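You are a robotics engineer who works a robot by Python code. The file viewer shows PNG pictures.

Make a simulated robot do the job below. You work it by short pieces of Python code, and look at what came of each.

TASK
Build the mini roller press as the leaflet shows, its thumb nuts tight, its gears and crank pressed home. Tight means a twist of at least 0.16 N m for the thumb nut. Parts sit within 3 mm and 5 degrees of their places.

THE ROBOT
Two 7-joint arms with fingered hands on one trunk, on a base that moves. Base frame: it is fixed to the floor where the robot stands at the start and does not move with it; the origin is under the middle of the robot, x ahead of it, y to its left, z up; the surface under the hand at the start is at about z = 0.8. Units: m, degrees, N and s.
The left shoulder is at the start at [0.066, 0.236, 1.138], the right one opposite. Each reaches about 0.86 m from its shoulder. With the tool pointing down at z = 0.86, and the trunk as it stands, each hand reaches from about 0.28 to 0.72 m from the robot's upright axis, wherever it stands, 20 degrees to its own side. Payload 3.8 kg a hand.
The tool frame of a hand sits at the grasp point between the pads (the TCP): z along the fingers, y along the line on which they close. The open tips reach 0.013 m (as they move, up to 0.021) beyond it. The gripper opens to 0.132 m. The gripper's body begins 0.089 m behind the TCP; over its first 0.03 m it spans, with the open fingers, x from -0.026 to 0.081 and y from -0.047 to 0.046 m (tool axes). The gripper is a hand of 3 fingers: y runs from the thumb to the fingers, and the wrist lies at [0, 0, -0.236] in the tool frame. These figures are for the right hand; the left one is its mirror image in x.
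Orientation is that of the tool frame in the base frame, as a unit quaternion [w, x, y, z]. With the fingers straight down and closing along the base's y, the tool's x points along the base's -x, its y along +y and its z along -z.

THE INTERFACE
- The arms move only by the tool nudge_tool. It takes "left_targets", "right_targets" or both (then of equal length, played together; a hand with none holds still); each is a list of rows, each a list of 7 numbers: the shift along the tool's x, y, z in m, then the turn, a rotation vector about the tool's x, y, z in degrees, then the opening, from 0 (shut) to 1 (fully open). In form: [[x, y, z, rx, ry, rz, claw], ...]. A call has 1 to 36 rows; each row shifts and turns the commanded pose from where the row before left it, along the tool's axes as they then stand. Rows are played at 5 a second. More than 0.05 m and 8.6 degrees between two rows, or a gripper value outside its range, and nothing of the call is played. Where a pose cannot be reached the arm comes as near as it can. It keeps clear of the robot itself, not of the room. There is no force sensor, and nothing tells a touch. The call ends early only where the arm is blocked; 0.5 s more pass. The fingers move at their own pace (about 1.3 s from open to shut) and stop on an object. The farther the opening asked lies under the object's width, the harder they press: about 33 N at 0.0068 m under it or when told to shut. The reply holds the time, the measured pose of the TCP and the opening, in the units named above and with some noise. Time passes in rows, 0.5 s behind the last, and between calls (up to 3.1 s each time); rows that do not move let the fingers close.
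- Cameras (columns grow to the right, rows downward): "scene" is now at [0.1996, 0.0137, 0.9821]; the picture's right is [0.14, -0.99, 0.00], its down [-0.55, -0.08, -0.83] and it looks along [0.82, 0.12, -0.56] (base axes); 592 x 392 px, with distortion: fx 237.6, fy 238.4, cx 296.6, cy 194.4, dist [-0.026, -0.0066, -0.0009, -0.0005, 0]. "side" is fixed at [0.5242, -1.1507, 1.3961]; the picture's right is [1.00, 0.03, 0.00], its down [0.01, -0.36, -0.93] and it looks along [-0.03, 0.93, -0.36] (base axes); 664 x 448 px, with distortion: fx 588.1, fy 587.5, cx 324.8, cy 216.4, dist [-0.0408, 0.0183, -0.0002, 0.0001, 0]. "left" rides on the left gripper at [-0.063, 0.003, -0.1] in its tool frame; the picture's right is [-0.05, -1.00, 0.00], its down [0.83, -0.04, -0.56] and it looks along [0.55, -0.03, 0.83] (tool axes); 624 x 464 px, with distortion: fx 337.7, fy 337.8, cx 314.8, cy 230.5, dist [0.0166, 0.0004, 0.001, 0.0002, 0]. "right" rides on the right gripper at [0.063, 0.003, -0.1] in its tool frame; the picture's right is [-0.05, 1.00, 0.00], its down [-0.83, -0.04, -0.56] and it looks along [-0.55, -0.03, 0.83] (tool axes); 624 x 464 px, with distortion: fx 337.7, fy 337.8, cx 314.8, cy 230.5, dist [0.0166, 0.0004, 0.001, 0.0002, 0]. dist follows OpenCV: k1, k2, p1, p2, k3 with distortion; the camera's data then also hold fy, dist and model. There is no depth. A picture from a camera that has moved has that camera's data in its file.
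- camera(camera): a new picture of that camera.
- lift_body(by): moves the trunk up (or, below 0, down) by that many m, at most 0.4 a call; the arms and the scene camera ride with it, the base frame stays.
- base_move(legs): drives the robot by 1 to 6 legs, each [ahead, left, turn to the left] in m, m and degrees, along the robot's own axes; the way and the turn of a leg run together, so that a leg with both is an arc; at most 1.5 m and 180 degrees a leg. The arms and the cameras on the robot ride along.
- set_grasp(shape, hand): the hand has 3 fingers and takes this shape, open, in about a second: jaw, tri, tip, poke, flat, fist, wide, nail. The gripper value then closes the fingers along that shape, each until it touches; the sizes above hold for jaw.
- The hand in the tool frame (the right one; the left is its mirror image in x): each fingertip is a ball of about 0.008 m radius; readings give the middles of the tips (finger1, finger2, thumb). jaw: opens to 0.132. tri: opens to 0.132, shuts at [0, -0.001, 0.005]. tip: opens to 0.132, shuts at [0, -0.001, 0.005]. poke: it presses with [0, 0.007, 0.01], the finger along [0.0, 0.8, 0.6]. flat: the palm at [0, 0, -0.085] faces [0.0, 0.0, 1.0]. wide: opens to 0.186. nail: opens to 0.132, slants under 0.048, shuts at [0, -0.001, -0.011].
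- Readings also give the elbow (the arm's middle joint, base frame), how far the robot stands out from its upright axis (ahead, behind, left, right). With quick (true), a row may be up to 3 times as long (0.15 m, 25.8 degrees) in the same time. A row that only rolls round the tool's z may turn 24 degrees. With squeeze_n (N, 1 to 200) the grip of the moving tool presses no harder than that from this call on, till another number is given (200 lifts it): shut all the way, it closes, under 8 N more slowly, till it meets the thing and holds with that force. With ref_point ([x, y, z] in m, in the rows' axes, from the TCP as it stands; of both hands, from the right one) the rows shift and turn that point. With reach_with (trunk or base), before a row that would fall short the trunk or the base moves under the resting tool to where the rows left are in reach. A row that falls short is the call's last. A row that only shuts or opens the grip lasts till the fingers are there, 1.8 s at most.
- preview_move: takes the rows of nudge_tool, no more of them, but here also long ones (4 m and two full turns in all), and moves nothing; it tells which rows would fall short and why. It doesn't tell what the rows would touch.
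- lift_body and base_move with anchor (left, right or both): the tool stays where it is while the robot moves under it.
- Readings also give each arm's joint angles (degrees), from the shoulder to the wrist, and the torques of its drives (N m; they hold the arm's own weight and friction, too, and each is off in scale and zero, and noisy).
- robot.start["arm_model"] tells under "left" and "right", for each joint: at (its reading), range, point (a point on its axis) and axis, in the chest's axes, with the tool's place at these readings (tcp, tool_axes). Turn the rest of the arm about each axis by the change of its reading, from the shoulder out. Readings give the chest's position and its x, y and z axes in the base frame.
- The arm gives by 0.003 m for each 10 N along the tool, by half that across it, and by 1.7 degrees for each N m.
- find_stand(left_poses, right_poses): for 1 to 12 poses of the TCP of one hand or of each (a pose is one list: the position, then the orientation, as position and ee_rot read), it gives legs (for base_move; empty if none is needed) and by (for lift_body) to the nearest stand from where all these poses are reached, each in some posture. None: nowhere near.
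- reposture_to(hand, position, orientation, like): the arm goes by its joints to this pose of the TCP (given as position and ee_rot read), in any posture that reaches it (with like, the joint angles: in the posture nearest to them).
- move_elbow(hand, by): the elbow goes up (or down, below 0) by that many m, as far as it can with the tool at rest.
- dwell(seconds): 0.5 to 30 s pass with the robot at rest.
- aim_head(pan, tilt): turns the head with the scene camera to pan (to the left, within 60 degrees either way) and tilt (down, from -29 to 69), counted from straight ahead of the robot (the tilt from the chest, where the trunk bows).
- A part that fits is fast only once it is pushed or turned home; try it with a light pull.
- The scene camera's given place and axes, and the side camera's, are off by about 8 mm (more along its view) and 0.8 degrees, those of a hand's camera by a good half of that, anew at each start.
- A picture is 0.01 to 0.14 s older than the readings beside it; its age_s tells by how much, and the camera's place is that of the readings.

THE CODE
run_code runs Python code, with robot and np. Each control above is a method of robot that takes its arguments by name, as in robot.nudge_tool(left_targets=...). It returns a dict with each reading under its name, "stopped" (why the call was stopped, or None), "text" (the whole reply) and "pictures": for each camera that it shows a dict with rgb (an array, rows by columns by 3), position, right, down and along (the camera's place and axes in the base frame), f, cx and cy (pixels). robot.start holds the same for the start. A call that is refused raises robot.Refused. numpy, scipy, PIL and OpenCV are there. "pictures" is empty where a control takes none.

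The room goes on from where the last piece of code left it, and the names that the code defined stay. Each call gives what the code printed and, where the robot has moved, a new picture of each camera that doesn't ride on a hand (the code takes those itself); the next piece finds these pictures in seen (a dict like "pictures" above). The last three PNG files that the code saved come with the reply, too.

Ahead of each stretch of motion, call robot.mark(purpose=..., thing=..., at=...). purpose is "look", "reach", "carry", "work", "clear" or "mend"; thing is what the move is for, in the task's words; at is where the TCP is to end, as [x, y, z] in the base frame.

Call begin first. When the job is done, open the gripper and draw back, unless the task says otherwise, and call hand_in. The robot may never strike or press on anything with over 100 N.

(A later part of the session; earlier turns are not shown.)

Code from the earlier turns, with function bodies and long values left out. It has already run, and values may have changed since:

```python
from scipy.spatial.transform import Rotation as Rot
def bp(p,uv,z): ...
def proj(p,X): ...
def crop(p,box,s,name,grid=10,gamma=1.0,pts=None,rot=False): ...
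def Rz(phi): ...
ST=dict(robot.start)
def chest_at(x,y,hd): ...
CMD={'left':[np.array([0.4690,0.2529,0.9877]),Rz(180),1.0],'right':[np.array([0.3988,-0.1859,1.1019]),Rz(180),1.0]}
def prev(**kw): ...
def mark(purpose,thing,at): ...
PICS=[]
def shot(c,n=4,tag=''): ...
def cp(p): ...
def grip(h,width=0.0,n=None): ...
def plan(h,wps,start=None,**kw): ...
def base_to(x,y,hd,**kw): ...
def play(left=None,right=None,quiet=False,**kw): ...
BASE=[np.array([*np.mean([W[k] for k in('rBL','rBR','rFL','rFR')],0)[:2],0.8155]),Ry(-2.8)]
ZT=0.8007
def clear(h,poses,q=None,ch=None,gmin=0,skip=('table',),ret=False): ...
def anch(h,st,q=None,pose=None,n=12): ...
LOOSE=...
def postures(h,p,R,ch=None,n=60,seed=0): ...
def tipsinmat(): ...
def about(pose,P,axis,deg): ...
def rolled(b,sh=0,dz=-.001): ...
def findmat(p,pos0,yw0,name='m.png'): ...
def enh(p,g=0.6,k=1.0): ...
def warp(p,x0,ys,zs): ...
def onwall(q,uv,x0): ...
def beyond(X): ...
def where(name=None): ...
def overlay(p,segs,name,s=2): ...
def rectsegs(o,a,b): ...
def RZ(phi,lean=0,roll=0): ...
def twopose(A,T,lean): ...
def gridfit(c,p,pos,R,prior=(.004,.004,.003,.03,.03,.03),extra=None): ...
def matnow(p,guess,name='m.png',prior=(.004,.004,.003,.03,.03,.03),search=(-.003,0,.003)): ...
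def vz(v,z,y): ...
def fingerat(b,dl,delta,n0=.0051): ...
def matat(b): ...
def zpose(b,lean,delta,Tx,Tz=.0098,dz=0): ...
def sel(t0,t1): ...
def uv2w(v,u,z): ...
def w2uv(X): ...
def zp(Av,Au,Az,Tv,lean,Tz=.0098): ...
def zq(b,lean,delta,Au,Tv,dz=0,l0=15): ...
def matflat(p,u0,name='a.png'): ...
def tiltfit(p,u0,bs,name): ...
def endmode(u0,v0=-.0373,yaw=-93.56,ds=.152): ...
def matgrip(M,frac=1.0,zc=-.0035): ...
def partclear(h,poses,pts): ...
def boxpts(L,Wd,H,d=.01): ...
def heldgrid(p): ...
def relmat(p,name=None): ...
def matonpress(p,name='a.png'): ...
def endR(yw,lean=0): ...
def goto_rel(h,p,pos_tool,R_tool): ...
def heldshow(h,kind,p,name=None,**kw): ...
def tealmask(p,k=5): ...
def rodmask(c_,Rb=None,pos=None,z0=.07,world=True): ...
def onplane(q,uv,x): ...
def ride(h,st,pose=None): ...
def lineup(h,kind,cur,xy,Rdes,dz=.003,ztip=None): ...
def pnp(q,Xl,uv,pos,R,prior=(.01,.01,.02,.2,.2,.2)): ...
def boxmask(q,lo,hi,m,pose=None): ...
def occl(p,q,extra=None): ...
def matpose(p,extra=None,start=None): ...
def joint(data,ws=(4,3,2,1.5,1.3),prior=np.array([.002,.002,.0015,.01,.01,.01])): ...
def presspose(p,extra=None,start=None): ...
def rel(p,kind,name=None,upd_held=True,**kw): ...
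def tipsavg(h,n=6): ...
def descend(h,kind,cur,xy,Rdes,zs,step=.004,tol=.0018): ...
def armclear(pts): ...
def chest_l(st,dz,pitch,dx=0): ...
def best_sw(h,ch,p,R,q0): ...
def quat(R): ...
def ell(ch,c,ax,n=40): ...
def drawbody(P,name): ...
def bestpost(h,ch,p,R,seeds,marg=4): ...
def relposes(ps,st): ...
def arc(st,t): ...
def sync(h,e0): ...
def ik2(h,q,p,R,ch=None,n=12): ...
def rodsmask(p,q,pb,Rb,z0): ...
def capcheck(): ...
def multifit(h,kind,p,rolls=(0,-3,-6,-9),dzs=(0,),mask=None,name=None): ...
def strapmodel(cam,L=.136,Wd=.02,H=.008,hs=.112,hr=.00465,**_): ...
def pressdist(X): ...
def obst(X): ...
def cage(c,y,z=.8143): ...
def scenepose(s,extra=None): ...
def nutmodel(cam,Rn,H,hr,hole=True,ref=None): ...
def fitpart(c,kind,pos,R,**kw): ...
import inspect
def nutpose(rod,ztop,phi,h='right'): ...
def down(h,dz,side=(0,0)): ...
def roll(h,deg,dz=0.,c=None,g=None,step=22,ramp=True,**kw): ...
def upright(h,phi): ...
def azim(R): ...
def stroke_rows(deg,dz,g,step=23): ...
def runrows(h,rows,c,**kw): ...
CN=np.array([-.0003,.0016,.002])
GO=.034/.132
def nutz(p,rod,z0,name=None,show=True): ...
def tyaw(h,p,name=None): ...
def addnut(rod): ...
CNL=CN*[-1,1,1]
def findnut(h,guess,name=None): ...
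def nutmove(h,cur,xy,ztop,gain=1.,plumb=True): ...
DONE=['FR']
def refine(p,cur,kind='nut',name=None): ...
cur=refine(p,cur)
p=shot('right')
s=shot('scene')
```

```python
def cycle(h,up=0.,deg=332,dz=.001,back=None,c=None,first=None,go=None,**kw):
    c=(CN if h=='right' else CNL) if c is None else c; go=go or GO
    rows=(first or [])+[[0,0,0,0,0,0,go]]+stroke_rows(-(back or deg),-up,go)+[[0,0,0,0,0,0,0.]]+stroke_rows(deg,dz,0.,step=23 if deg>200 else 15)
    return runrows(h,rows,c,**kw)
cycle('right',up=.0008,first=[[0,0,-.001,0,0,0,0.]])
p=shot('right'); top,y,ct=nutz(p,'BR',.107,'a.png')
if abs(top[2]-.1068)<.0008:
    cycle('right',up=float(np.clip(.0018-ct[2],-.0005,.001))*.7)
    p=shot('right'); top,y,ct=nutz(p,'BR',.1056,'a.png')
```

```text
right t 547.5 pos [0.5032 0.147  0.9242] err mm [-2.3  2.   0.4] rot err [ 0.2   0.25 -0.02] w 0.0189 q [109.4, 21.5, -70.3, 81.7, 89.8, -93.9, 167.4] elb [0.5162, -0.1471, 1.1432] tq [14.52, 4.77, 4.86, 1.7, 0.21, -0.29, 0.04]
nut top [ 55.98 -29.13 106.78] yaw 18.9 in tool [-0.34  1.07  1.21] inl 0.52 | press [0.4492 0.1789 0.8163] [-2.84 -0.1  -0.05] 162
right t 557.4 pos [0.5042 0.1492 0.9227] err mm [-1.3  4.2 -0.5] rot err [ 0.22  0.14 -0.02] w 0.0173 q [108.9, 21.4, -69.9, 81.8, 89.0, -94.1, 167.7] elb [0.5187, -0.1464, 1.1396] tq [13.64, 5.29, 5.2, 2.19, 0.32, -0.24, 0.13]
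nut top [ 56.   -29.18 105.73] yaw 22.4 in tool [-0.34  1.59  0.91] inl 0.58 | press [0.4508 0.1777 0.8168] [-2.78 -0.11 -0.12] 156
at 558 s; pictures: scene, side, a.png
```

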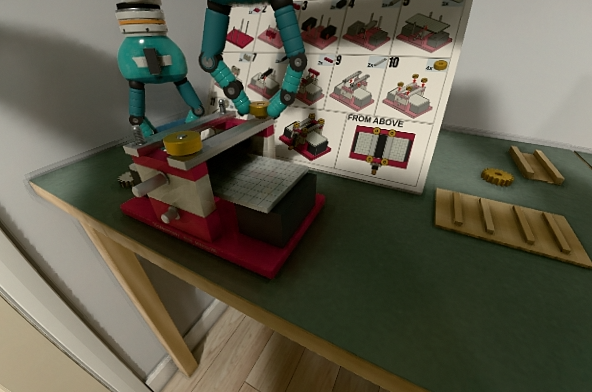

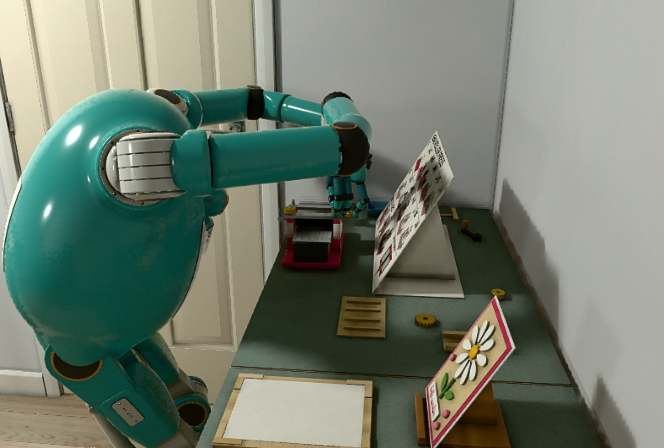

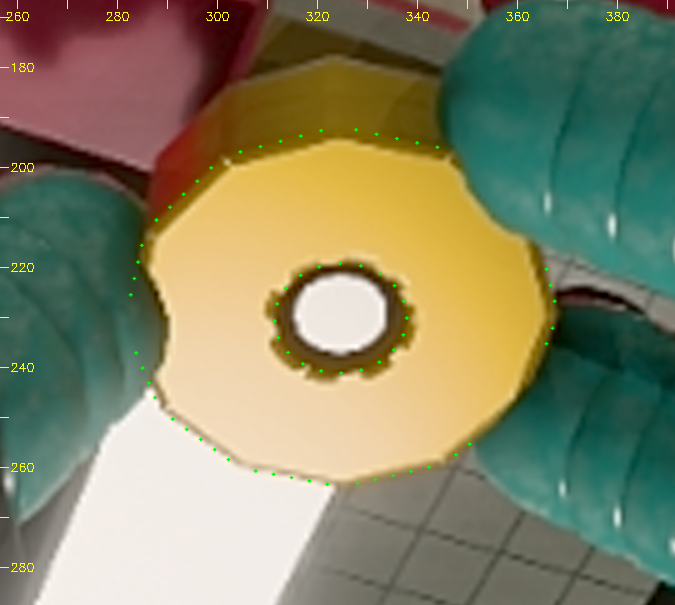

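```python
cycle('right',up=.0007,dz=.0009)
p=shot('right'); top,y,ct=nutz(p,'BR',.1046,'a.png'); tyaw('right',p)
def finish(h,rod,first=90,tq0=.08,sg=1,back=300):
    c=CN if h=='right' else CNL; tq=lambda: sg*(ST[h+'_joint torques'][6]-tq0)
    cycle(h,deg=first,dz=.0002,back=back,squeeze_n=16); y0=tyaw(h,shot(h)); done=first
    while tq()<.12 and done<back-60:
        runrows(h,stroke_rows(36,.0001,0.,step=12),c); done+=36; y1=tyaw(h,shot(h),'a.png')
        if abs((y1-y0+15)%30-15)>5: break
        y0=y1
    print('turned',done,'net torque %.2f'%tq()); return done
if top[2]>.1042 and ST['right_joint torques'][6]<.2: finish('right','BR')
```

```text
right t 570.1 pos [0.5034 0.1478 0.9216] err mm [-2.1  2.8 -1.4] rot err [ 0.4  -0.18 -0.02] w 0.0177 q [108.2, 21.3, -69.7, 82.1, 88.4, -94.0, 167.8] elb [0.5169, -0.1454, 1.1363] tq [14.23, 6.8, 5.31, 0.8, -0.39, 0.15, 0.12]
nut top [ 55.98 -29.18 104.35] yaw 19.8 in tool [0.41 1.73 0.43] inl 0.64 | press [0.4509 0.1788 0.8178] [-2.78 -0.26 -0.19] 165
  in tool [-1.26  2.01  2.26] yaw 25.4 inl 0.60 tips [[12.7, 17.4, 5.1], [-12.4, 16.7, 5.8], [-0.2, -17.4, 4.1]] tq7 0.12
right t 578.3 pos [0.5055 0.1457 0.9216] err mm [-1.4  3.6 -1.2] rot err [0.48 0.04 0.34] w 0.0165 q [109.0, 22.2, -70.8, 82.6, 89.6, -93.1, -42.6] elb [0.5194, -0.151, 1.1428] tq [14.76, 4.65, 5.86, 1.53, 0.21, 0.08, 0.07]
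  in tool [-0.29  1.89  0.43] yaw 2.1 inl 0.98 tips [[12.0, 16.2, 4.8], [-12.7, 16.8, 5.2], [-0.1, -17.5, 4.1]] tq7 0.07
right t 580.1 pos [0.5032 0.1436 0.9207] err mm [-2.7  1.9 -2. ] rot err [0.34 0.17 0.29] w 0.0162 q [109.1, 22.2, -71.0, 82.8, 89.8, -92.9, -6.5] elb [0.5217, -0.1538, 1.1432] tq [15.02, 5.17, 5.85, 1.02, -0.08, 0.73, 0.25]
  in tool [-1.13  2.01  0.34] yaw 10.6 inl 0.93 tips [[12.0, 15.1, 5.0], [-11.6, 16.6, 6.0], [-0.1, -17.5, 4.1]] tq7 0.25
turned 126 net torque 0.17
at 580 s; pictures: scene, side, a.png
```

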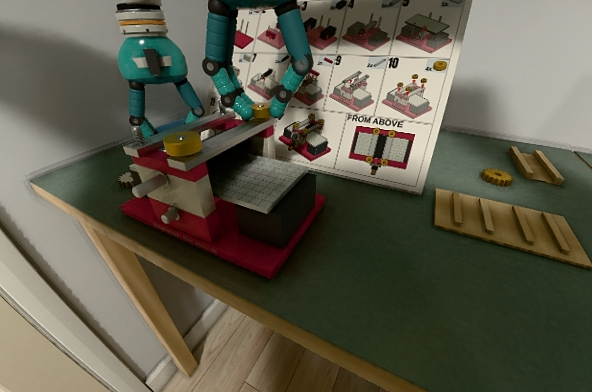

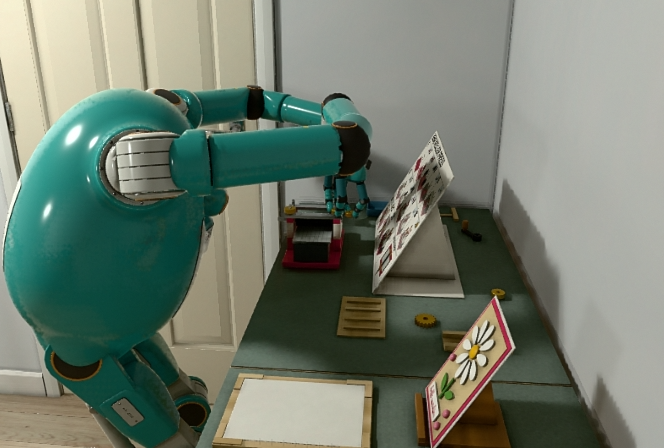

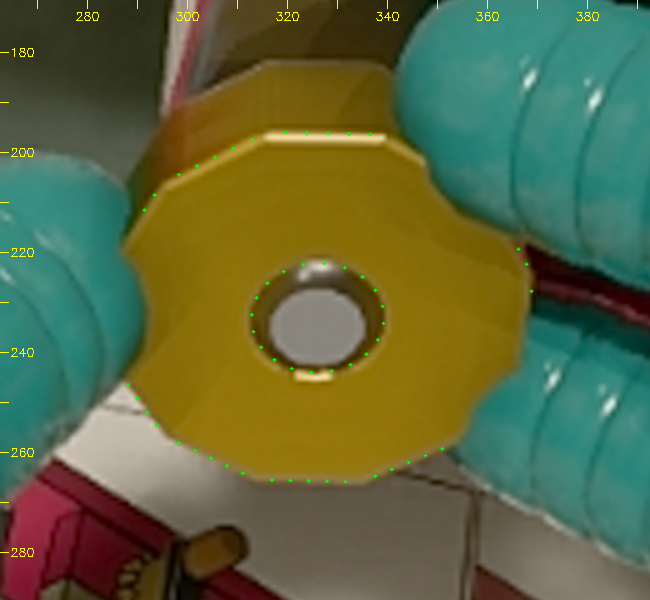

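```python
runrows('right',[[0,0,0,0,0,0,0.]]+stroke_rows(13,-.0003,0.,step=4),CN,squeeze_n=28); p=shot('right'); y1=tyaw('right',p,'a.png'); nutz(p,'BR',.104);
```

```text
right t 584.9 pos [0.5027 0.1434 0.9205] err mm [-2.9  1.6 -2.5] rot err [0.46 0.32 0.98] w 0.0166 q [108.8, 22.3, -70.7, 82.8, 89.7, -93.1, 5.8] elb [0.5149, -0.1519, 1.1412] tq [15.61, 7.18, 6.4, -0.27, -0.7, 0.39, 0.34]
  in tool [-1.3   2.34  0.52] yaw 14.6 inl 0.92 tips [[11.8, 15.0, 3.6], [-11.5, 17.3, 5.7], [0.4, -16.2, 4.2]] tq7 0.34
nut top [ 56.12 -28.99 104.3 ] yaw 19.1 in tool [-0.67  2.43 -0.42] inl 0.88 | press [0.4505 0.1785 0.8176] [-2.72 -0.44 -0.08] 127
at 585 s; pictures: scene, side, a.png
```

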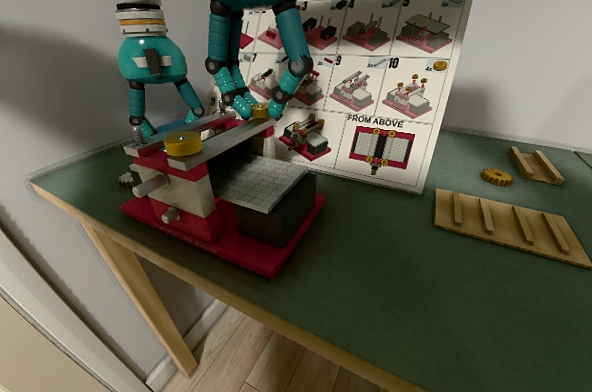

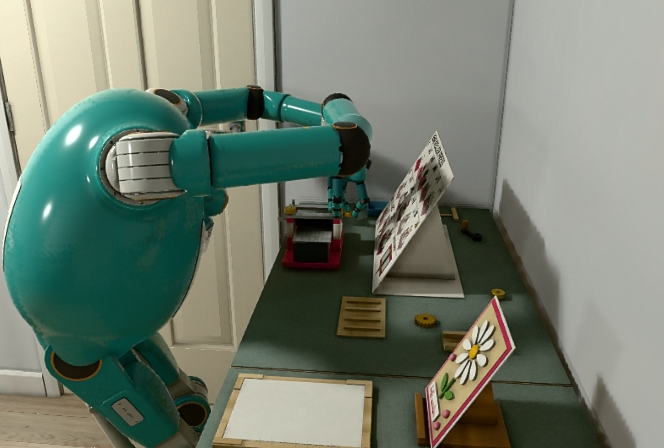

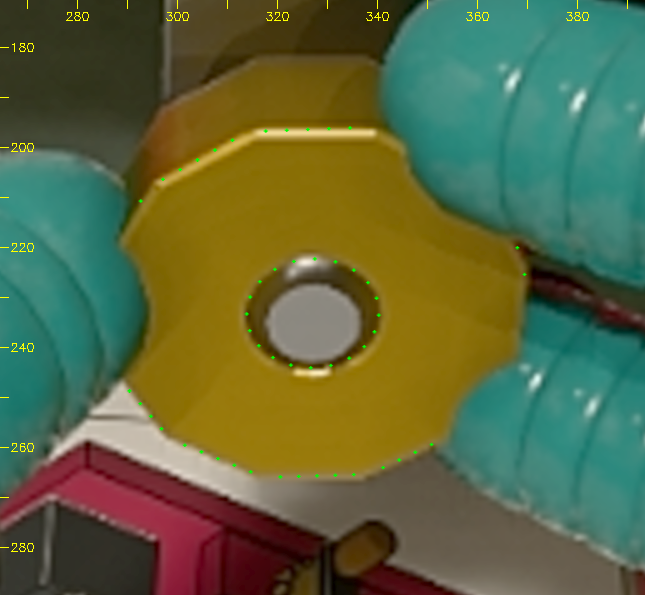

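```python
runrows('right',stroke_rows(6,0,0.,step=3.1),CN); p=shot('right'); y1=tyaw('right',p,'a.png'); nutz(p,'BR',.104);
# plan the left hand's way to its rod
for rod in('FL','BL'):
  for phi in(40,60,80):
    pa,Ra=nutpose(rod,.1052+.014+.008,phi,'left'); p0,R0,g=CMD['left']
    ps=plan('left',[(p0+[0,0,.07],Rz(260)),((p0+pa)/2*[1,1,0]+[0,0,.965],Rz(340)),(pa+[0,.02,.012],Ra),(pa,Ra)]); print(rod,phi,end=' '); clear('left',ps)
```

```text
right t 589.0 pos [0.5029 0.1446 0.9212] err mm [-2.5  2.8 -1.8] rot err [ 0.12 -0.01  1.02] w 0.017 q [108.8, 22.1, -70.6, 82.9, 89.5, -93.4, 12.0] elb [0.5211, -0.1542, 1.1401] tq [15.3, 7.56, 6.47, -0.64, -0.56, 0.41, 0.42]
  in tool [-1.87  2.6   0.76] yaw 17.4 inl 0.87 tips [[12.1, 13.9, 4.2], [-12.4, 18.2, 4.5], [0.4, -16.2, 4.2]] tq7 0.42
nut top [ 56.03 -29.07 104.47] yaw 14.3 in tool [-1.11  2.64 -0.62] inl 0.76 | press [0.4498 0.1783 0.8166] [-2.76 -0.33 -0.1 ] 129
FL 40 left n 24 ikerr 0.0752 q end [ 97.  84. -65. 124. -73.  86. 170.] elbow [0.195 0.485 1.196] {'hand-rods': (10, 23), 'hand-press': (27, 23), 'arm-leftwall': (2, 22), 'arm-lever': (37, 0)}
FL 60 left n 27 ikerr 0.1641 q end [ 98.  95. -65. 120. -63.  83. 162.] elbow [0.134 0.495 1.216] {'hand-rods': (10, 26), 'hand-press': (27, 26), 'arm-leftwall': (-3, 24), 'arm-lever': (37, 0)}
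FL 80 left n 29 ikerr 0.1926 q end [115.  98. -86. 117. -58.  80. 172.] elbow [0.121 0.49  1.239] {'hand-rods': (10, 28), 'hand-press': (27, 28), 'arm-leftwall': (3, 27), 'arm-lever': (37, 0)}
BL 40 left n 24 ikerr 0.0429 q end [101.  62. -68.  99. -81.  93. 170.] elbow [0.302 0.427 1.167] {'hand-rods': (10, 23), 'hand-press': (27, 23), 'arm-leftwall': (26, 3), 'arm-lever': (37, 0)}
BL 60 left n 27 ikerr 0.1287 q end [101.  57. -67.  79. -77.  97. 164.] elbow [0.32  0.412 1.159] {'hand-rods': (10, 26), 'hand-press': (27, 26), 'arm-leftwall': (26, 3), 'arm-lever': (37, 0)}
BL 80 left n 29 ikerr 0.1869 q end [101.  57. -67.  67. -77.  99. 167.] elbow [0.321 0.411 1.159] {'hand-rods': (10, 28), 'hand-press': (27, 28), 'arm-leftwall': (26, 2), 'arm-lever': (37, 0)}
at 589 s; pictures: scene, side, a.png
```

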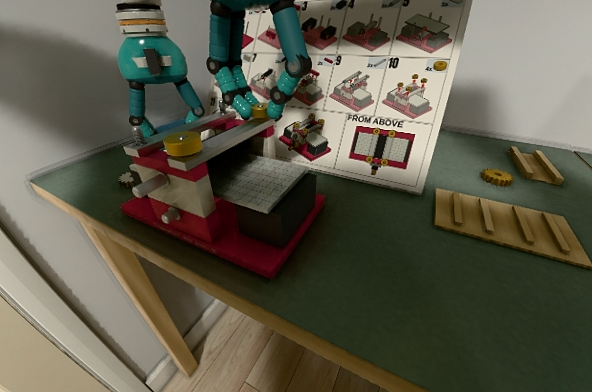

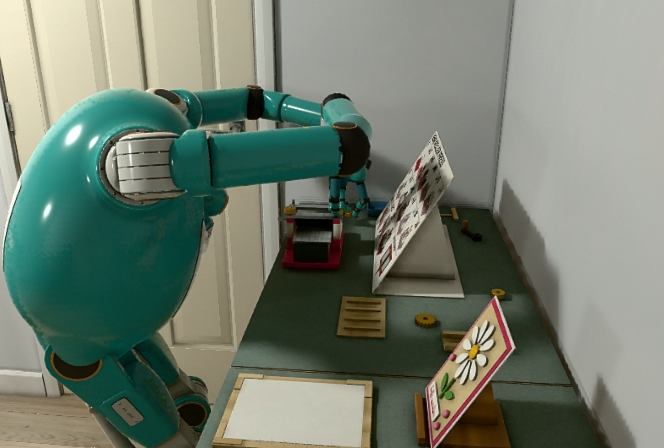

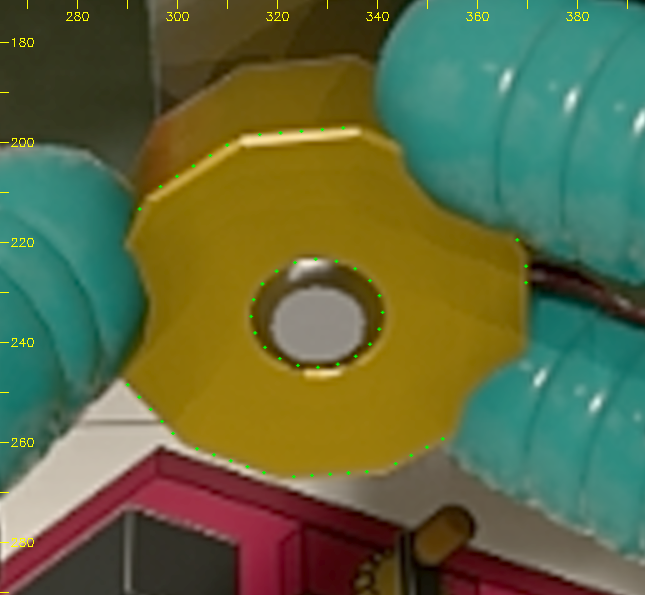

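```python
addnut('BR'); DONE.append('BR')
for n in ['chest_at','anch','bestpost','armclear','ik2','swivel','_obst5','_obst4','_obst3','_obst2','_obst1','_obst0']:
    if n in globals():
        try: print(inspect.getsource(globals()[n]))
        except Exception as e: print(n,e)
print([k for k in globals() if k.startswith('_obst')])
```

```text
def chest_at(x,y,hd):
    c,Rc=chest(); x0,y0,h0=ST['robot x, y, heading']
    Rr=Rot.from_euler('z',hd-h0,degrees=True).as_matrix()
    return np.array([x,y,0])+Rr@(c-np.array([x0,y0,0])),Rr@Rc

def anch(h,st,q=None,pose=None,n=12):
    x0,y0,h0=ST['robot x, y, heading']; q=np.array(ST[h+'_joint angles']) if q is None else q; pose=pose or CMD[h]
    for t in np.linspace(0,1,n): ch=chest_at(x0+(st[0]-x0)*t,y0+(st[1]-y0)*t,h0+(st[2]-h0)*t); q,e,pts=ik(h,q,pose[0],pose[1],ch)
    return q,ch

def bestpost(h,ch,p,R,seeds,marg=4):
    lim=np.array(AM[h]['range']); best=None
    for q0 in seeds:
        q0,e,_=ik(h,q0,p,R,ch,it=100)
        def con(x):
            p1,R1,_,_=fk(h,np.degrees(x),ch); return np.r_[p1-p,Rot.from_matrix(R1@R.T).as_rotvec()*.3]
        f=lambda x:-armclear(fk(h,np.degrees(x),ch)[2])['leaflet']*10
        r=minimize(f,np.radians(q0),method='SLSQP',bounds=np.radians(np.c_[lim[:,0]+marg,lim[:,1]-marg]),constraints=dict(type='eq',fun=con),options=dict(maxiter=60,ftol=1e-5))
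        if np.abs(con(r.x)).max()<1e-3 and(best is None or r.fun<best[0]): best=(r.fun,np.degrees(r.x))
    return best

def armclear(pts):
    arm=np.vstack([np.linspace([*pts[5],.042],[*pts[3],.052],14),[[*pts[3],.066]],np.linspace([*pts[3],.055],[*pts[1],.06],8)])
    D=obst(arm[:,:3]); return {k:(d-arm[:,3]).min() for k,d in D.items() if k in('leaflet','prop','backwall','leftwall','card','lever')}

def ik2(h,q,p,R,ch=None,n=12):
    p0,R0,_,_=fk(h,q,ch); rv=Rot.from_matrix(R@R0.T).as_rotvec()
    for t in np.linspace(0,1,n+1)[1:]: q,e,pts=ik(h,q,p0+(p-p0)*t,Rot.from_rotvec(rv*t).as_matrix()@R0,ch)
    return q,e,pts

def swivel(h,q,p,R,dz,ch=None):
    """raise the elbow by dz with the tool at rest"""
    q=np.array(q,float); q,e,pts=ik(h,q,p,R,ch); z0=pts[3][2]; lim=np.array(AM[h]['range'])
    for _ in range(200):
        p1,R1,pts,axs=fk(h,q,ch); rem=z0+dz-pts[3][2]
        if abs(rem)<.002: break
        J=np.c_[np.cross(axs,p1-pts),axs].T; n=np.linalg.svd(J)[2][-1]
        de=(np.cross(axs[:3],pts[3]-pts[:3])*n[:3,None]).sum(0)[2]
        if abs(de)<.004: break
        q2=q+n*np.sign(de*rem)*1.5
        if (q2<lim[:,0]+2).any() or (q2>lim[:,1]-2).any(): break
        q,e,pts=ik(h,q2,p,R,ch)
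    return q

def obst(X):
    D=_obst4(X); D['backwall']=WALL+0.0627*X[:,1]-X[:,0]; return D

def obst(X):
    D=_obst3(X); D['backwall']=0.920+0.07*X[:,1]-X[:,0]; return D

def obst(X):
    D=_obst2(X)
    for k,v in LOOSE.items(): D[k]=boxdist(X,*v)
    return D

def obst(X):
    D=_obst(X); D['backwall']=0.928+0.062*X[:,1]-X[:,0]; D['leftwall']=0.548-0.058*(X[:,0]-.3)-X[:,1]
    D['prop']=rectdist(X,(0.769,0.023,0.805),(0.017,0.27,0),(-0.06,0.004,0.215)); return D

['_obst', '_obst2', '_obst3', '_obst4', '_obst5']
at 589 s; pictures: none, as the robot has not moved
```

```python
N3=np.array([.817,-.056,ZT+.014]); LO=LOOSE.pop('n3')
def trial(st,phi3,verbose=True):
    ch=chest_at(*st); qr=np.array(ST['right_joint angles']); 
    p0,R0,g=CMD['right']; R3=Rz(phi3); pg=N3-R3@CN
    W1=(np.array([.70,-.17,.97]),R3,GO)          # where the right hand should be after the drive
    W0=relposes([W1],st)[0]
    ps=plan('right',[(p0+[0,0,.035],R0,.036),((.53,-.06,.975),Rot.from_matrix([R0,W0[1]]).mean().as_matrix()),(W0[0],W0[1])],step=.045,astep=8.4)
    print('--- stand',st,'phi',phi3,'W0',W0[0]); o=clear('right',ps,ret=True); q=o[-1][0]
    for t in(.33,.66,1): a=arc(st,t); clear('right',[ride('right',a,W0)],q=q,ch=chest_at(*a))
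    ps2=plan('right',[(pg+[-.01,-.02,.06],R3),(pg+[0,0,.03],R3),(pg,R3)],start=W1); o=clear('right',ps2,q=q,ch=ch,ret=True); q=o[-1][0]
    return q,ch,ps,ps2
for st in[(.13,-.08,33),(.14,-.08,25),(.15,-.07,20)]:
    q,ch,ps,ps2=trial(st,280)
```

```text
--- stand (0.13, -0.08, 33) phi 280 W0 [ 0.6062 -0.3214  0.97  ]
right n 14 ikerr 0.0002 q end [  81.   98.  -53.  111.  102.  -90. -121.] elbow [ 0.396 -0.534  1.198] {'hand-rods': (12, 0), 'hand-press': (9, 0)}
right n 1 ikerr 0.0000 q end [  81.   98.  -53.  111.  102.  -90. -121.] elbow [ 0.455 -0.508  1.198] {}
right n 1 ikerr 0.0000 q end [  81.   98.  -53.  111.  102.  -90. -121.] elbow [ 0.511 -0.476  1.198] {}
right n 1 ikerr 0.0000 q end [  81.   98.  -53.  111.  102.  -90. -121.] elbow [ 0.565 -0.437  1.198] {}
right n 8 ikerr 0.0001 q end [  81.   63.  -62.   69.   85.  -83. -133.] elbow [ 0.631 -0.286  1.089] {'hand-leaflet': (19, 2), 'hand-backwall': (42, 6), 'hand-lplate': (8, 7), 'arm-leaflet': (18, 7)}
--- stand (0.14, -0.08, 25) phi 280 W0 [ 0.6273 -0.2455  0.97  ]
right n 15 ikerr 0.0001 q end [  87.   84.  -55.  107.   98.  -96. -120.] elbow [ 0.455 -0.488  1.172] {'hand-rods': (11, 0), 'hand-press': (8, 0)}
right n 1 ikerr 0.0001 q end [  87.   84.  -55.  107.   98.  -96. -120.] elbow [ 0.495 -0.474  1.172] {}
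right n 1 ikerr 0.0001 q end [  87.   84.  -55.  107.   98.  -96. -120.] elbow [ 0.533 -0.457  1.172] {}
right n 1 ikerr 0.0001 q end [  87.   84.  -55.  107.   98.  -96. -120.] elbow [ 0.571 -0.438  1.172] {}
right n 8 ikerr 0.0001 q end [  88.   50.  -64.   60.   82.  -85. -137.] elbow [ 0.619 -0.277  1.083] {'hand-leaflet': (19, 2), 'hand-backwall': (42, 6), 'hand-lplate': (8, 7), 'arm-leaflet': (15, 6)}
--- stand (0.15, -0.07, 20) phi 280 W0 [ 0.6305 -0.2071  0.97  ]
right n 15 ikerr 0.0001 q end [  90.   77.  -56.  105.   97.  -97. -121.] elbow [ 0.478 -0.461  1.164] {'hand-rods': (11, 0), 'hand-press': (9, 0)}
right n 1 ikerr 0.0001 q end [  90.   77.  -56.  105.   97.  -97. -121.] elbow [ 0.508 -0.454  1.164] {}
right n 1 ikerr 0.0001 q end [  90.   77.  -56.  105.   97.  -97. -121.] elbow [ 0.538 -0.445  1.164] {}
right n 1 ikerr 0.0001 q end [  90.   77.  -56.  105.   97.  -97. -121.] elbow [ 0.569 -0.436  1.164] {}
right n 8 ikerr 0.0001 q end [  91.   44.  -66.   57.   81.  -85. -138.] elbow [ 0.612 -0.27   1.081] {'hand-leaflet': (19, 2), 'hand-backwall': (42, 6), 'hand-lplate': (8, 7), 'arm-leaflet': (13, 6)}
at 589 s; pictures: none, as the robot has not moved
```

```python
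import io,contextlib
for st in[(.13,-.08,33),(.15,-.065,38),(.165,-.05,42)]:
  for phi in(250,265,280,300):
    with contextlib.redirect_stdout(io.StringIO()): q,ch,ps,ps2=trial(st,phi)
    print(st,phi,end=' '); clear('right',ps2[-3:],q=q,ch=ch)
  pa,Ra=nutpose('FL',.106,30); ps3=plan('right',[(ps2[-1][0]+[0,-.01,.06],None),((.70,-.17,.97),None),((.50,-.03,.975),Rz(340)),(pa+[0,-.03,.04],Ra),(pa,Ra)],start=ps2[-1]); print('  FL',end=' '); clear('right',ps3,q=q,ch=ch)
  ql,chl=anch('left',st); pa,Ra=nutpose('BL',.1052+.014+.008,20,'left'); p0,R0,g=CMD['left']
  ps=plan('left',[(p0+[0,0,.07],Rz(260)),((p0+pa)/2*[1,1,0]+[0,0,.965],Rz(330)),(pa+[0,.02,.012],Ra),(pa,Ra)]); print('  BL',end=' '); clear('left',ps,q=ql,ch=chl)
```

```text
(0.13, -0.08, 33) 250 right n 3 ikerr 0.0001 q end [  82.   63.  -63.   69.   85.  -83. -103.] elbow [ 0.631 -0.287  1.091] {'hand-leaflet': (41, 1), 'hand-prop': (45, 2), 'hand-backwall': (43, 1), 'hand-lplate': (8, 2), 'arm-leaflet': (19, 2)}
(0.13, -0.08, 33) 265 right n 3 ikerr 0.0001 q end [  82.   63.  -63.   69.   85.  -83. -118.] elbow [ 0.631 -0.287  1.091] {'hand-leaflet': (41, 1), 'hand-backwall': (41, 1), 'hand-lplate': (10, 2), 'arm-leaflet': (18, 2)}
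(0.13, -0.08, 33) 280 right n 3 ikerr 0.0001 q end [  81.   63.  -62.   69.   85.  -83. -133.] elbow [ 0.631 -0.286  1.089] {'hand-leaflet': (41, 1), 'hand-backwall': (42, 1), 'hand-lplate': (8, 2), 'arm-leaflet': (18, 2)}
(0.13, -0.08, 33) 300 right n 3 ikerr 0.0001 q end [  81.   63.  -61.   69.   84.  -84. -153.] elbow [ 0.631 -0.286  1.088] {'hand-leaflet': (41, 1), 'hand-lplate': (8, 2), 'arm-leaflet': (18, 2)}
  FL right n 22 ikerr 0.0002 q end [ 106.   20.  -67.   96.   87.  -97. -170.] elbow [ 0.562 -0.033  1.122] {'hand-leaflet': (17, 3), 'hand-rods': (10, 20), 'hand-lplate': (23, 0), 'hand-press': (4, 21), 'arm-leaflet': (21, 0)}
  BL left n 22 ikerr 0.0002 q end [105.  43. -68.  98. -87.  95. 155.] elbow [0.274 0.394 1.156] {'hand-rods': (10, 21), 'hand-press': (27, 21)}
(0.15, -0.065, 38) 250 right n 3 ikerr 0.0001 q end [ 75.  76. -62.  83.  88. -79. -98.] elbow [ 0.657 -0.302  1.11 ] {'hand-leaflet': (41, 1), 'hand-prop': (45, 2), 'hand-backwall': (43, 1), 'hand-lplate': (8, 2), 'arm-leaflet': (25, 2)}
(0.15, -0.065, 38) 265 right n 3 ikerr 0.0001 q end [  75.   76.  -62.   83.   88.  -79. -113.] elbow [ 0.657 -0.302  1.109] {'hand-leaflet': (41, 1), 'hand-backwall': (41, 1), 'hand-lplate': (10, 2), 'arm-leaflet': (24, 2)}
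(0.15, -0.065, 38) 280 right n 3 ikerr 0.0001 q end [  75.   76.  -61.   83.   88.  -80. -128.] elbow [ 0.657 -0.302  1.108] {'hand-leaflet': (41, 1), 'hand-backwall': (42, 1), 'hand-lplate': (8, 2), 'arm-leaflet': (24, 2)}
(0.15, -0.065, 38) 300 right n 3 ikerr 0.0001 q end [  74.   76.  -61.   83.   88.  -80. -148.] elbow [ 0.657 -0.302  1.106] {'hand-leaflet': (41, 1), 'hand-lplate': (8, 2), 'arm-leaflet': (24, 2)}
  FL right n 22 ikerr 0.0002 q end [ 103.   25.  -65.  105.   87.  -99. -161.] elbow [ 0.597 -0.004  1.116] {'hand-leaflet': (17, 3), 'hand-rods': (10, 20), 'hand-lplate': (23, 0), 'hand-press': (4, 21), 'arm-leaflet': (28, 0)}
  BL left n 22 ikerr 0.0002 q end [107.  37. -68.  98. -87.  95. 156.] elbow [0.277 0.398 1.155] {'hand-rods': (10, 21), 'hand-press': (27, 21), 'arm-lever': (41, 0)}
(0.165, -0.05, 42) 250 right n 3 ikerr 0.0001 q end [ 71.  87. -64.  93.  92. -73. -95.] elbow [ 0.672 -0.304  1.137] {'hand-leaflet': (41, 1), 'hand-prop': (45, 2), 'hand-backwall': (43, 1), 'hand-lplate': (8, 2), 'arm-leaflet': (27, 2)}
(0.165, -0.05, 42) 265 right n 3 ikerr 0.0001 q end [  71.   87.  -64.   92.   92.  -74. -110.] elbow [ 0.672 -0.304  1.136] {'hand-leaflet': (41, 1), 'hand-backwall': (41, 1), 'hand-lplate': (10, 2), 'arm-leaflet': (27, 2)}
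(0.165, -0.05, 42) 280 right n 3 ikerr 0.0001 q end [  70.   87.  -64.   92.   92.  -74. -125.] elbow [ 0.672 -0.304  1.136] {'hand-leaflet': (41, 1), 'hand-backwall': (42, 1), 'hand-lplate': (8, 2), 'arm-leaflet': (27, 2)}
(0.165, -0.05, 42) 300 right n 3 ikerr 0.0001 q end [  70.   87.  -63.   92.   92.  -74. -145.] elbow [ 0.672 -0.303  1.134] {'hand-leaflet': (41, 1), 'hand-lplate': (8, 2), 'arm-leaflet': (27, 2)}
  FL right n 22 ikerr 0.1791 q end [ -32.  145.   72.  130.  121.  -61. -172.] elbow [ 0.614 -0.206  1.317] {'hand-leaflet': (17, 3), 'hand-rods': (10, 20), 'hand-lplate': (23, 0), 'hand-press': (4, 21), 'arm-leaflet': (30, 0)}
  BL left n 22 ikerr 0.0002 q end [108.  32. -68.  98. -88.  95. 157.] elbow [0.281 0.402 1.153] {'hand-rods': (10, 21), 'hand-press': (27, 21), 'arm-lever': (36, 0)}
at 589 s; pictures: none, as the robot has not moved
```

```python
st=(.145,-.06,37); LOOSE['n3']=LO
mark('clear','thumb nut',CMD['right'][0]+[0,0,.035])
grip('right',.036,12)
p0,R0,g=CMD['right']; R3=Rz(262); W1=(np.array([.735,-.16,.95]),R3,.04/.132); W0=relposes([W1],st)[0]; print(W0[0],azim(W0[1]),azim(R0))
ps=plan('right',[(p0+[0,0,.035],R0,.036),((.53,-.06,.975),Rot.from_matrix([R0,W0[1]]).mean().as_matrix()),(W0[0],W0[1],.04)],step=.045,astep=8.4)
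o=clear('right',ps,ret=True); q=o[-1][0]
for t in(.25,.5,.75,1): a=arc(st,t); clear('right',[ride('right',a,W0)],q=q,ch=chest_at(*a))
for t in(.25,.5,.75,1): a=arc(st,t); ql,chl=anch('left',a); clear('left',[CMD['left']],q=ql,ch=chl)
```

```text
width 0.0376 tips [[0.0115, 0.027, 0.0045], [-0.0115, 0.0256, 0.0052], [0.0002, -0.0264, 0.0036]]
[ 0.6017 -0.3734  0.95  ] 240.29999999999995 176.0004077422892
right n 15 ikerr 0.0001 q end [  76.  105.  -56.  110.  104.  -83. -108.] elbow [ 0.362 -0.551  1.214] {'hand-rods': (16, 0), 'hand-press': (11, 0)}
right n 1 ikerr 0.0000 q end [  76.  105.  -56.  110.  104.  -83. -108.] elbow [ 0.421 -0.524  1.214] {}
right n 1 ikerr 0.0000 q end [  76.  105.  -56.  110.  104.  -83. -108.] elbow [ 0.477 -0.492  1.214] {}
right n 1 ikerr 0.0000 q end [  76.  105.  -56.  110.  104.  -83. -108.] elbow [ 0.529 -0.455  1.214] {}
right n 1 ikerr 0.0000 q end [  76.  105.  -56.  110.  104.  -83. -108.] elbow [ 0.578 -0.413  1.214] {}
left n 1 ikerr 0.0000 q end [ 89.  60. -70.  87. -93.  84. -14.] elbow [0.26  0.45  1.111] {'arm-leftwall': (34, 0), 'arm-lever': (30, 0)}
left n 1 ikerr 0.0001 q end [ 92.  53. -70.  84. -94.  85. -16.] elbow [0.257 0.442 1.107] {'arm-leftwall': (42, 0), 'arm-lever': (29, 0)}
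left n 1 ikerr 0.0002 q end [ 94.  47. -71.  81. -94.  86. -18.] elbow [0.254 0.434 1.103] {'arm-lever': (31, 0)}
left n 1 ikerr 0.0000 q end [ 96.  41. -72.  78. -95.  86. -20.] elbow [0.251 0.424 1.101] {'arm-lever': (35, 0)}
at 591 s; pictures: scene, side
```

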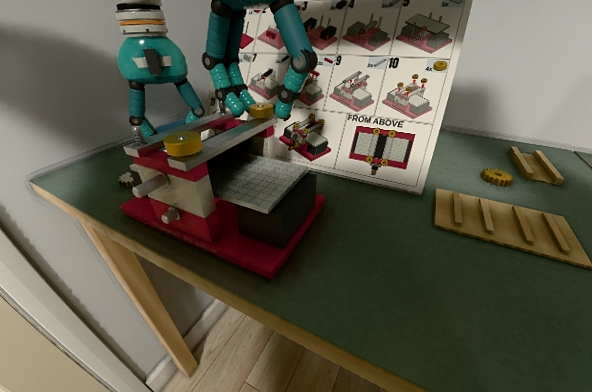

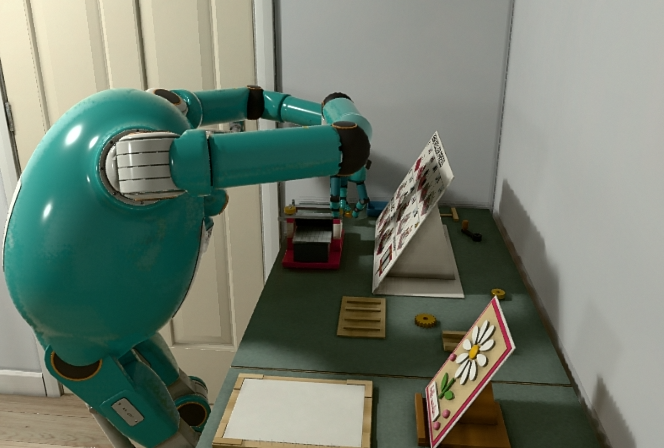

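```python
W1=(np.array([.71,-.17,.96]),R3,.04/.132)
ps=plan('right',[(p0+[0,0,.035],R0,.036),((.56,-.05,.975),Rz(225)),(W1[0],W1[1],.04)],step=.045,astep=8.4)
o=clear('right',ps,ret=True); q=o[-1][0]
for t in(.33,.66,1): a=arc(st,t); qq,ch=anch('right',a,q=q,pose=W1); clear('right',[W1],q=qq,ch=ch)
prev(right=ps)
```

```text
right n 14 ikerr 0.0002 q end [  96.   64.  -61.   82.   92.  -98. -117.] elbow [ 0.516 -0.394  1.155] {'hand-rods': (16, 0), 'hand-press': (10, 0)}
right n 1 ikerr 0.0001 q end [  90.   78.  -59.   95.   95.  -95. -111.] elbow [ 0.541 -0.415  1.165] {}
right n 1 ikerr 0.0000 q end [  84.   93.  -57.  106.  100.  -90. -107.] elbow [ 0.557 -0.427  1.189] {}
right n 1 ikerr 0.0000 q end [  77.  110.  -58.  116.  106.  -82. -107.] elbow [ 0.56  -0.426  1.23 ] {}
every row is in reach
at 591 s; pictures: scene, side
```

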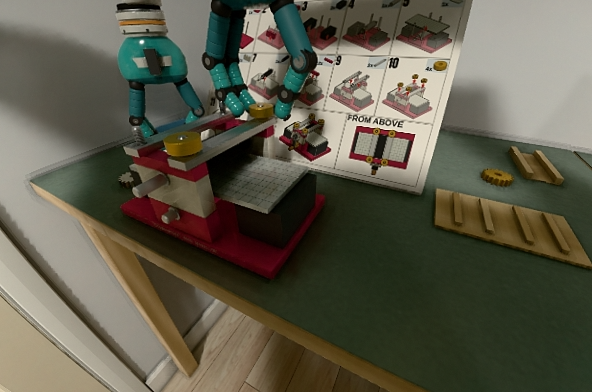

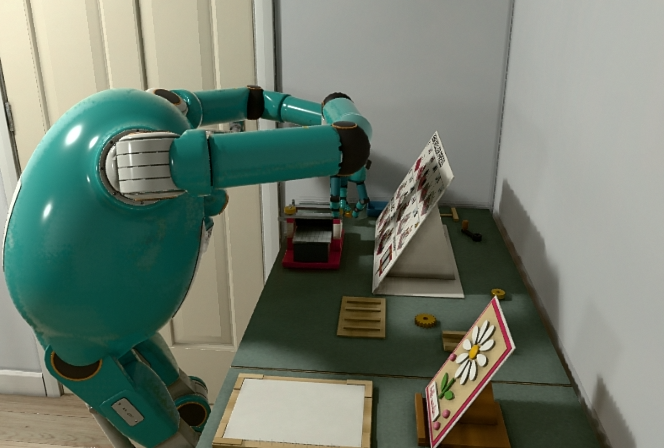

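```python
mark('reach','thumb nut',N3)
play(right=ps); base_to(*st,anchor='both')
pr=shot('right'); crop(pr,(0,0,624,464),2,'a.png',grid=20,pts=proj(cp(pr),np.array([N3,[.681,-.162,ZT+.01]])))
pl=shot('left'); heldshow('left','nut',pl,'b.png',mask=tealmask(pl));
```

```text
right t 593.8 pos [ 0.7089 -0.1653  0.9571] err mm [-1.1  4.7 -2.9] rot err [0.35 0.3  0.3 ] w 0.0404 q [95.6, 63.9, -60.3, 82.2, 91.3, -98.1, -116.9] elb [0.5179, -0.3929, 1.1525] tq [13.63, 8.57, 5.22, 0.97, -0.31, 0.09, 0.11]
base [0.1408, -0.0583, 37.1] [0.644, 0.28, 0.389, 0.619] chest [0.1643, -0.0461, 1.131]
left t 597.5 pos [0.5381 0.3456 0.8431] err mm [0.2 0.7 0.9] rot err [ 0.47 -0.12  0.18] w 0.0167 q [95.7, 40.9, -71.6, 79.2, -95.8, 86.5, -18.6] elb [0.2516, 0.4265, 1.1] tq [16.5, 6.58, 7.11, 0.83, -0.07, 0.1, -0.22]
right t 597.5 pos [ 0.7108 -0.1652  0.9565] err mm [ 0.8  4.8 -3.5] rot err [ 0.16 -0.01  0.13] w 0.0405 q [75.2, 110.1, -56.2, 116.6, 105.8, -81.3, -106.2] elb [0.5615, -0.4286, 1.229] tq [6.87, 9.97, 4.41, -1.85, -0.2, 0.01, 0.09]
held [0.98 2.   2.63] world [-9.48 -0.25  1.23] inl 0.82 tips in part [[-5.9, 18.7, -2.4], [-18.6, -1.9, -1.9], [16.9, -9.1, -0.7]]
at 598 s; pictures: scene, side, a.png, b.png
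```

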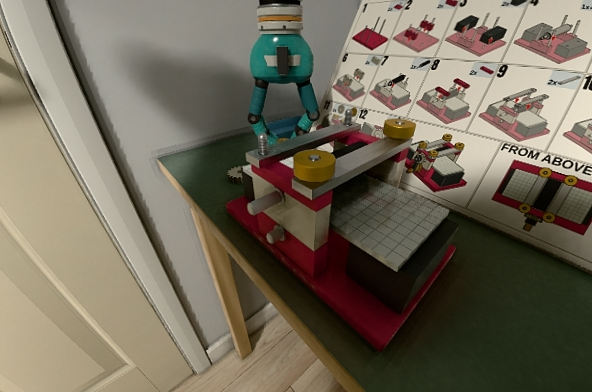

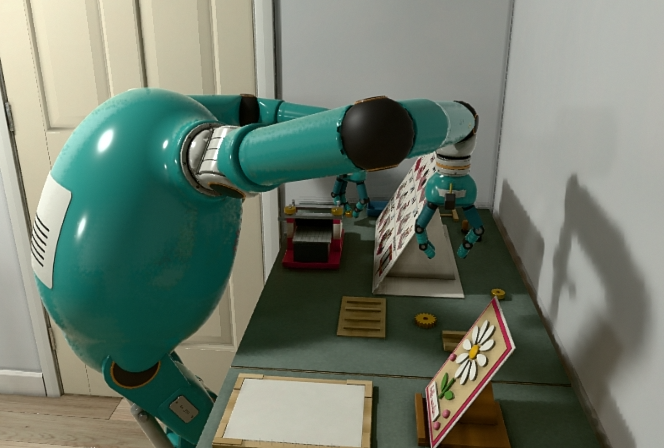

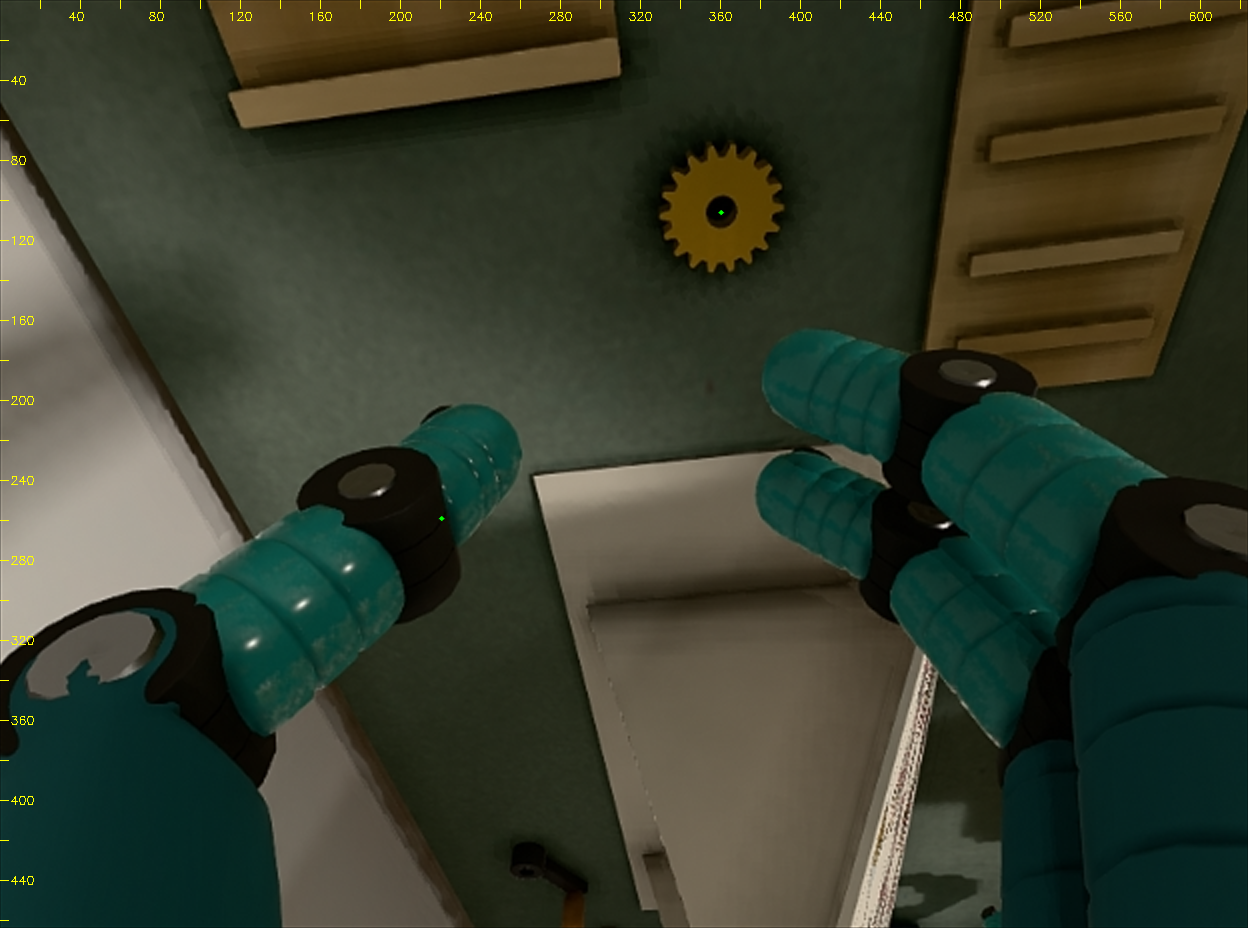

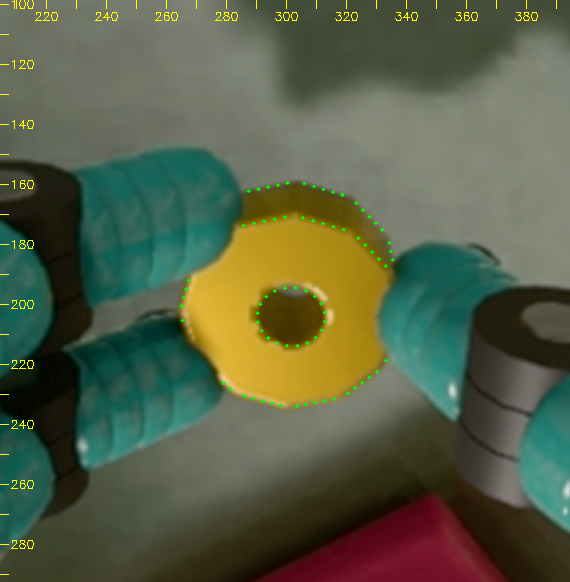

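```python
PGEAR=pr
sd=shot('side'); q=cp(sd); crop(sd,(470,270,530,315),14,'a.png',pts=proj(q,np.array([N3])))
crop(pr,(320,60,400,150),10,'b.png',gamma=.7)
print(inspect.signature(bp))
LO=LOOSE.pop('n3')
pg3=N3-R3@CN-np.array([0,.0045,-.002])
psr=plan('right',[(pg3+[-.025,-.05,.10],R3),(pg3+[0,0,.035],R3)],step=.025); clear('right',psr)
errl=np.array([0,.0007,.001])
pa,Ra=nutpose('BL',.1052+.014+.009,28,'left'); pa=pa-errl; Ra=Rot.from_rotvec(np.radians([-.45,.15,0])).as_matrix()@Ra; p0,R0,g=CMD['left']
psl=plan('left',[(p0+[0,0,.07],Rz(260)),((p0+pa)/2*[1,1,0]+[0,0,.965],Rz(335)),(pa+[0,.02,.012],Ra),(pa,Ra)],astep=8.3); clear('left',psl)
```

```text
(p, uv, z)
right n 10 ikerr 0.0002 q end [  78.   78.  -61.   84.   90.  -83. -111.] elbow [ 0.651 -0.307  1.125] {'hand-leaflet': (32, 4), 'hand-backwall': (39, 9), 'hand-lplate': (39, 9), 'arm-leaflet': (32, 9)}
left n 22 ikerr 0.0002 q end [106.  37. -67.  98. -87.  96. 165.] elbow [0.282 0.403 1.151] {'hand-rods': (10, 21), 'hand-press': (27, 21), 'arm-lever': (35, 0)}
at 598 s; pictures: a.png, b.png
```

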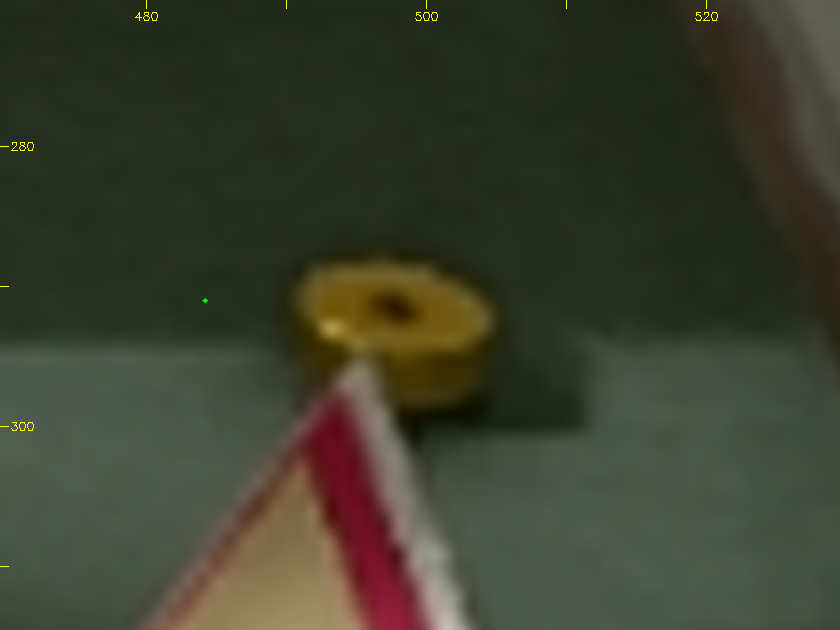

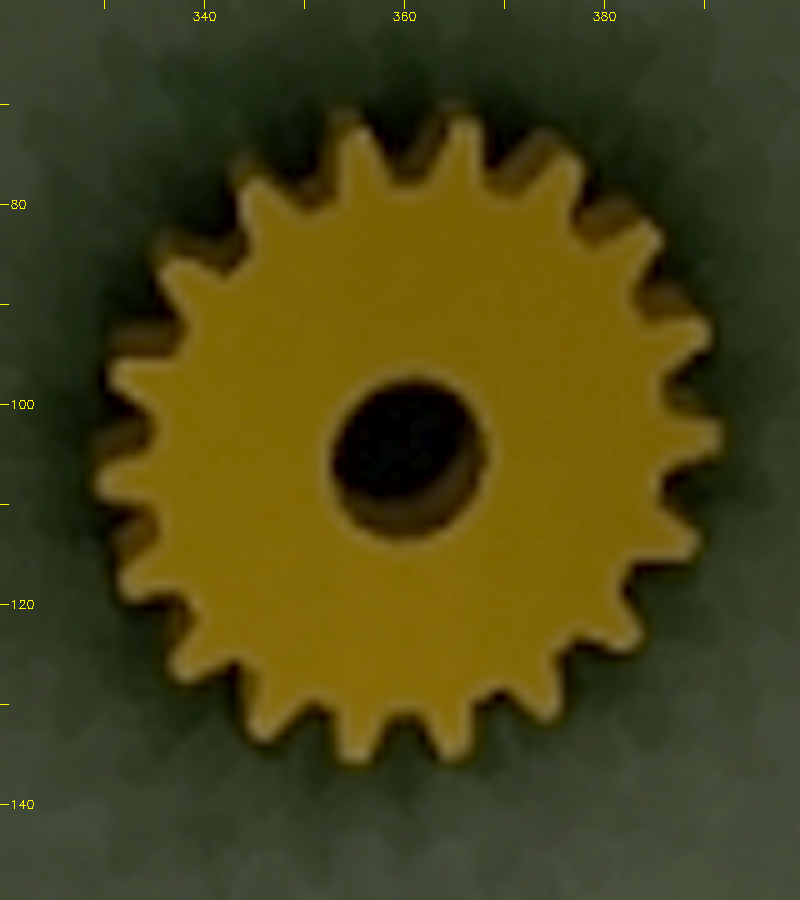

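```python
K=np.array([N3,[.681,-.162,ZT+.01],BASE[0]+BASE[1]@np.array([-.056,-.029,.1042]),BASE[0]+BASE[1]@np.array([.056,-.029,.1042]),[.777,-.06,ZT]])
print(proj(q,K)); crop(sd,(270,190,530,340),5,'a.png',pts=proj(q,K)); print(bp(q,np.array([[497.7,291.4]]),ZT+.014))
for pp in PICS[-220:]:
    if pp['cam']=='right':
        try:
            c=cp(pp); v=np.array([.83,-.056,.815])-c['position']; u=proj(c,np.array([[.83,-.056,.815]]))[0]
            if v@c['along']>0 and 10<u[0]<614 and 10<u[1]<454 and np.linalg.norm(v)<.45: print(pp['id'],pp['t'],u.round(),np.linalg.norm(v).round(3))
        except Exception as e: pass
```

```text
[[484.1652 290.9712]
 [424.9034 317.7415]
 [289.3556 207.495 ]
 [336.4379 208.7402]
 [464.7398 297.5678]]
[[ 0.8449 -0.0571  0.8147]]
61 91.8 [215. 297.] 0.301
62 97.2 [214. 296.] 0.301
64 98.9 [329. 246.] 0.203
66 102.0 [380.  12.] 0.09
67 103.2 [366.  11.] 0.089
68 104.2 [374.  10.] 0.091
74 112.7 [355. 204.] 0.128
75 112.7 [355. 203.] 0.128
76 122.1 [265. 359.] 0.111
77 123.4 [260. 362.] 0.099
78 124.9 [263. 359.] 0.099
79 126.2 [256. 361.] 0.099
80 129.5 [254. 359.] 0.099
82 133.9 [266. 252.] 0.107
83 133.9 [266. 252.] 0.107
84 135.2 [274. 249.] 0.106
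85 136.5 [268. 252.] 0.11
86 137.6 [281. 274.] 0.129
89 139.8 [270. 276.] 0.129
90 142.2 [281. 275.] 0.13
91 145.3 [585.  14.] 0.128
93 149.8 [367. 281.] 0.127
94 153.5 [210. 330.] 0.15
95 155.5 [207. 333.] 0.137
96 157.2 [221. 312.] 0.142
97 159.1 [166. 239.] 0.126
98 159.1 [166. 239.] 0.126
99 162.8 [134. 336.] 0.146
100 164.6 [141. 329.] 0.152
101 166.5 [112. 254.] 0.134
102 168.5 [120. 296.] 0.138
103 172.0 [141. 225.] 0.146
109 183.1 [288. 320.] 0.276
110 188.5 [288. 319.] 0.274
142 253.9 [493. 444.] 0.381
278 597.5 [206. 261.] 0.316
at 598 s; pictures: a.png
```

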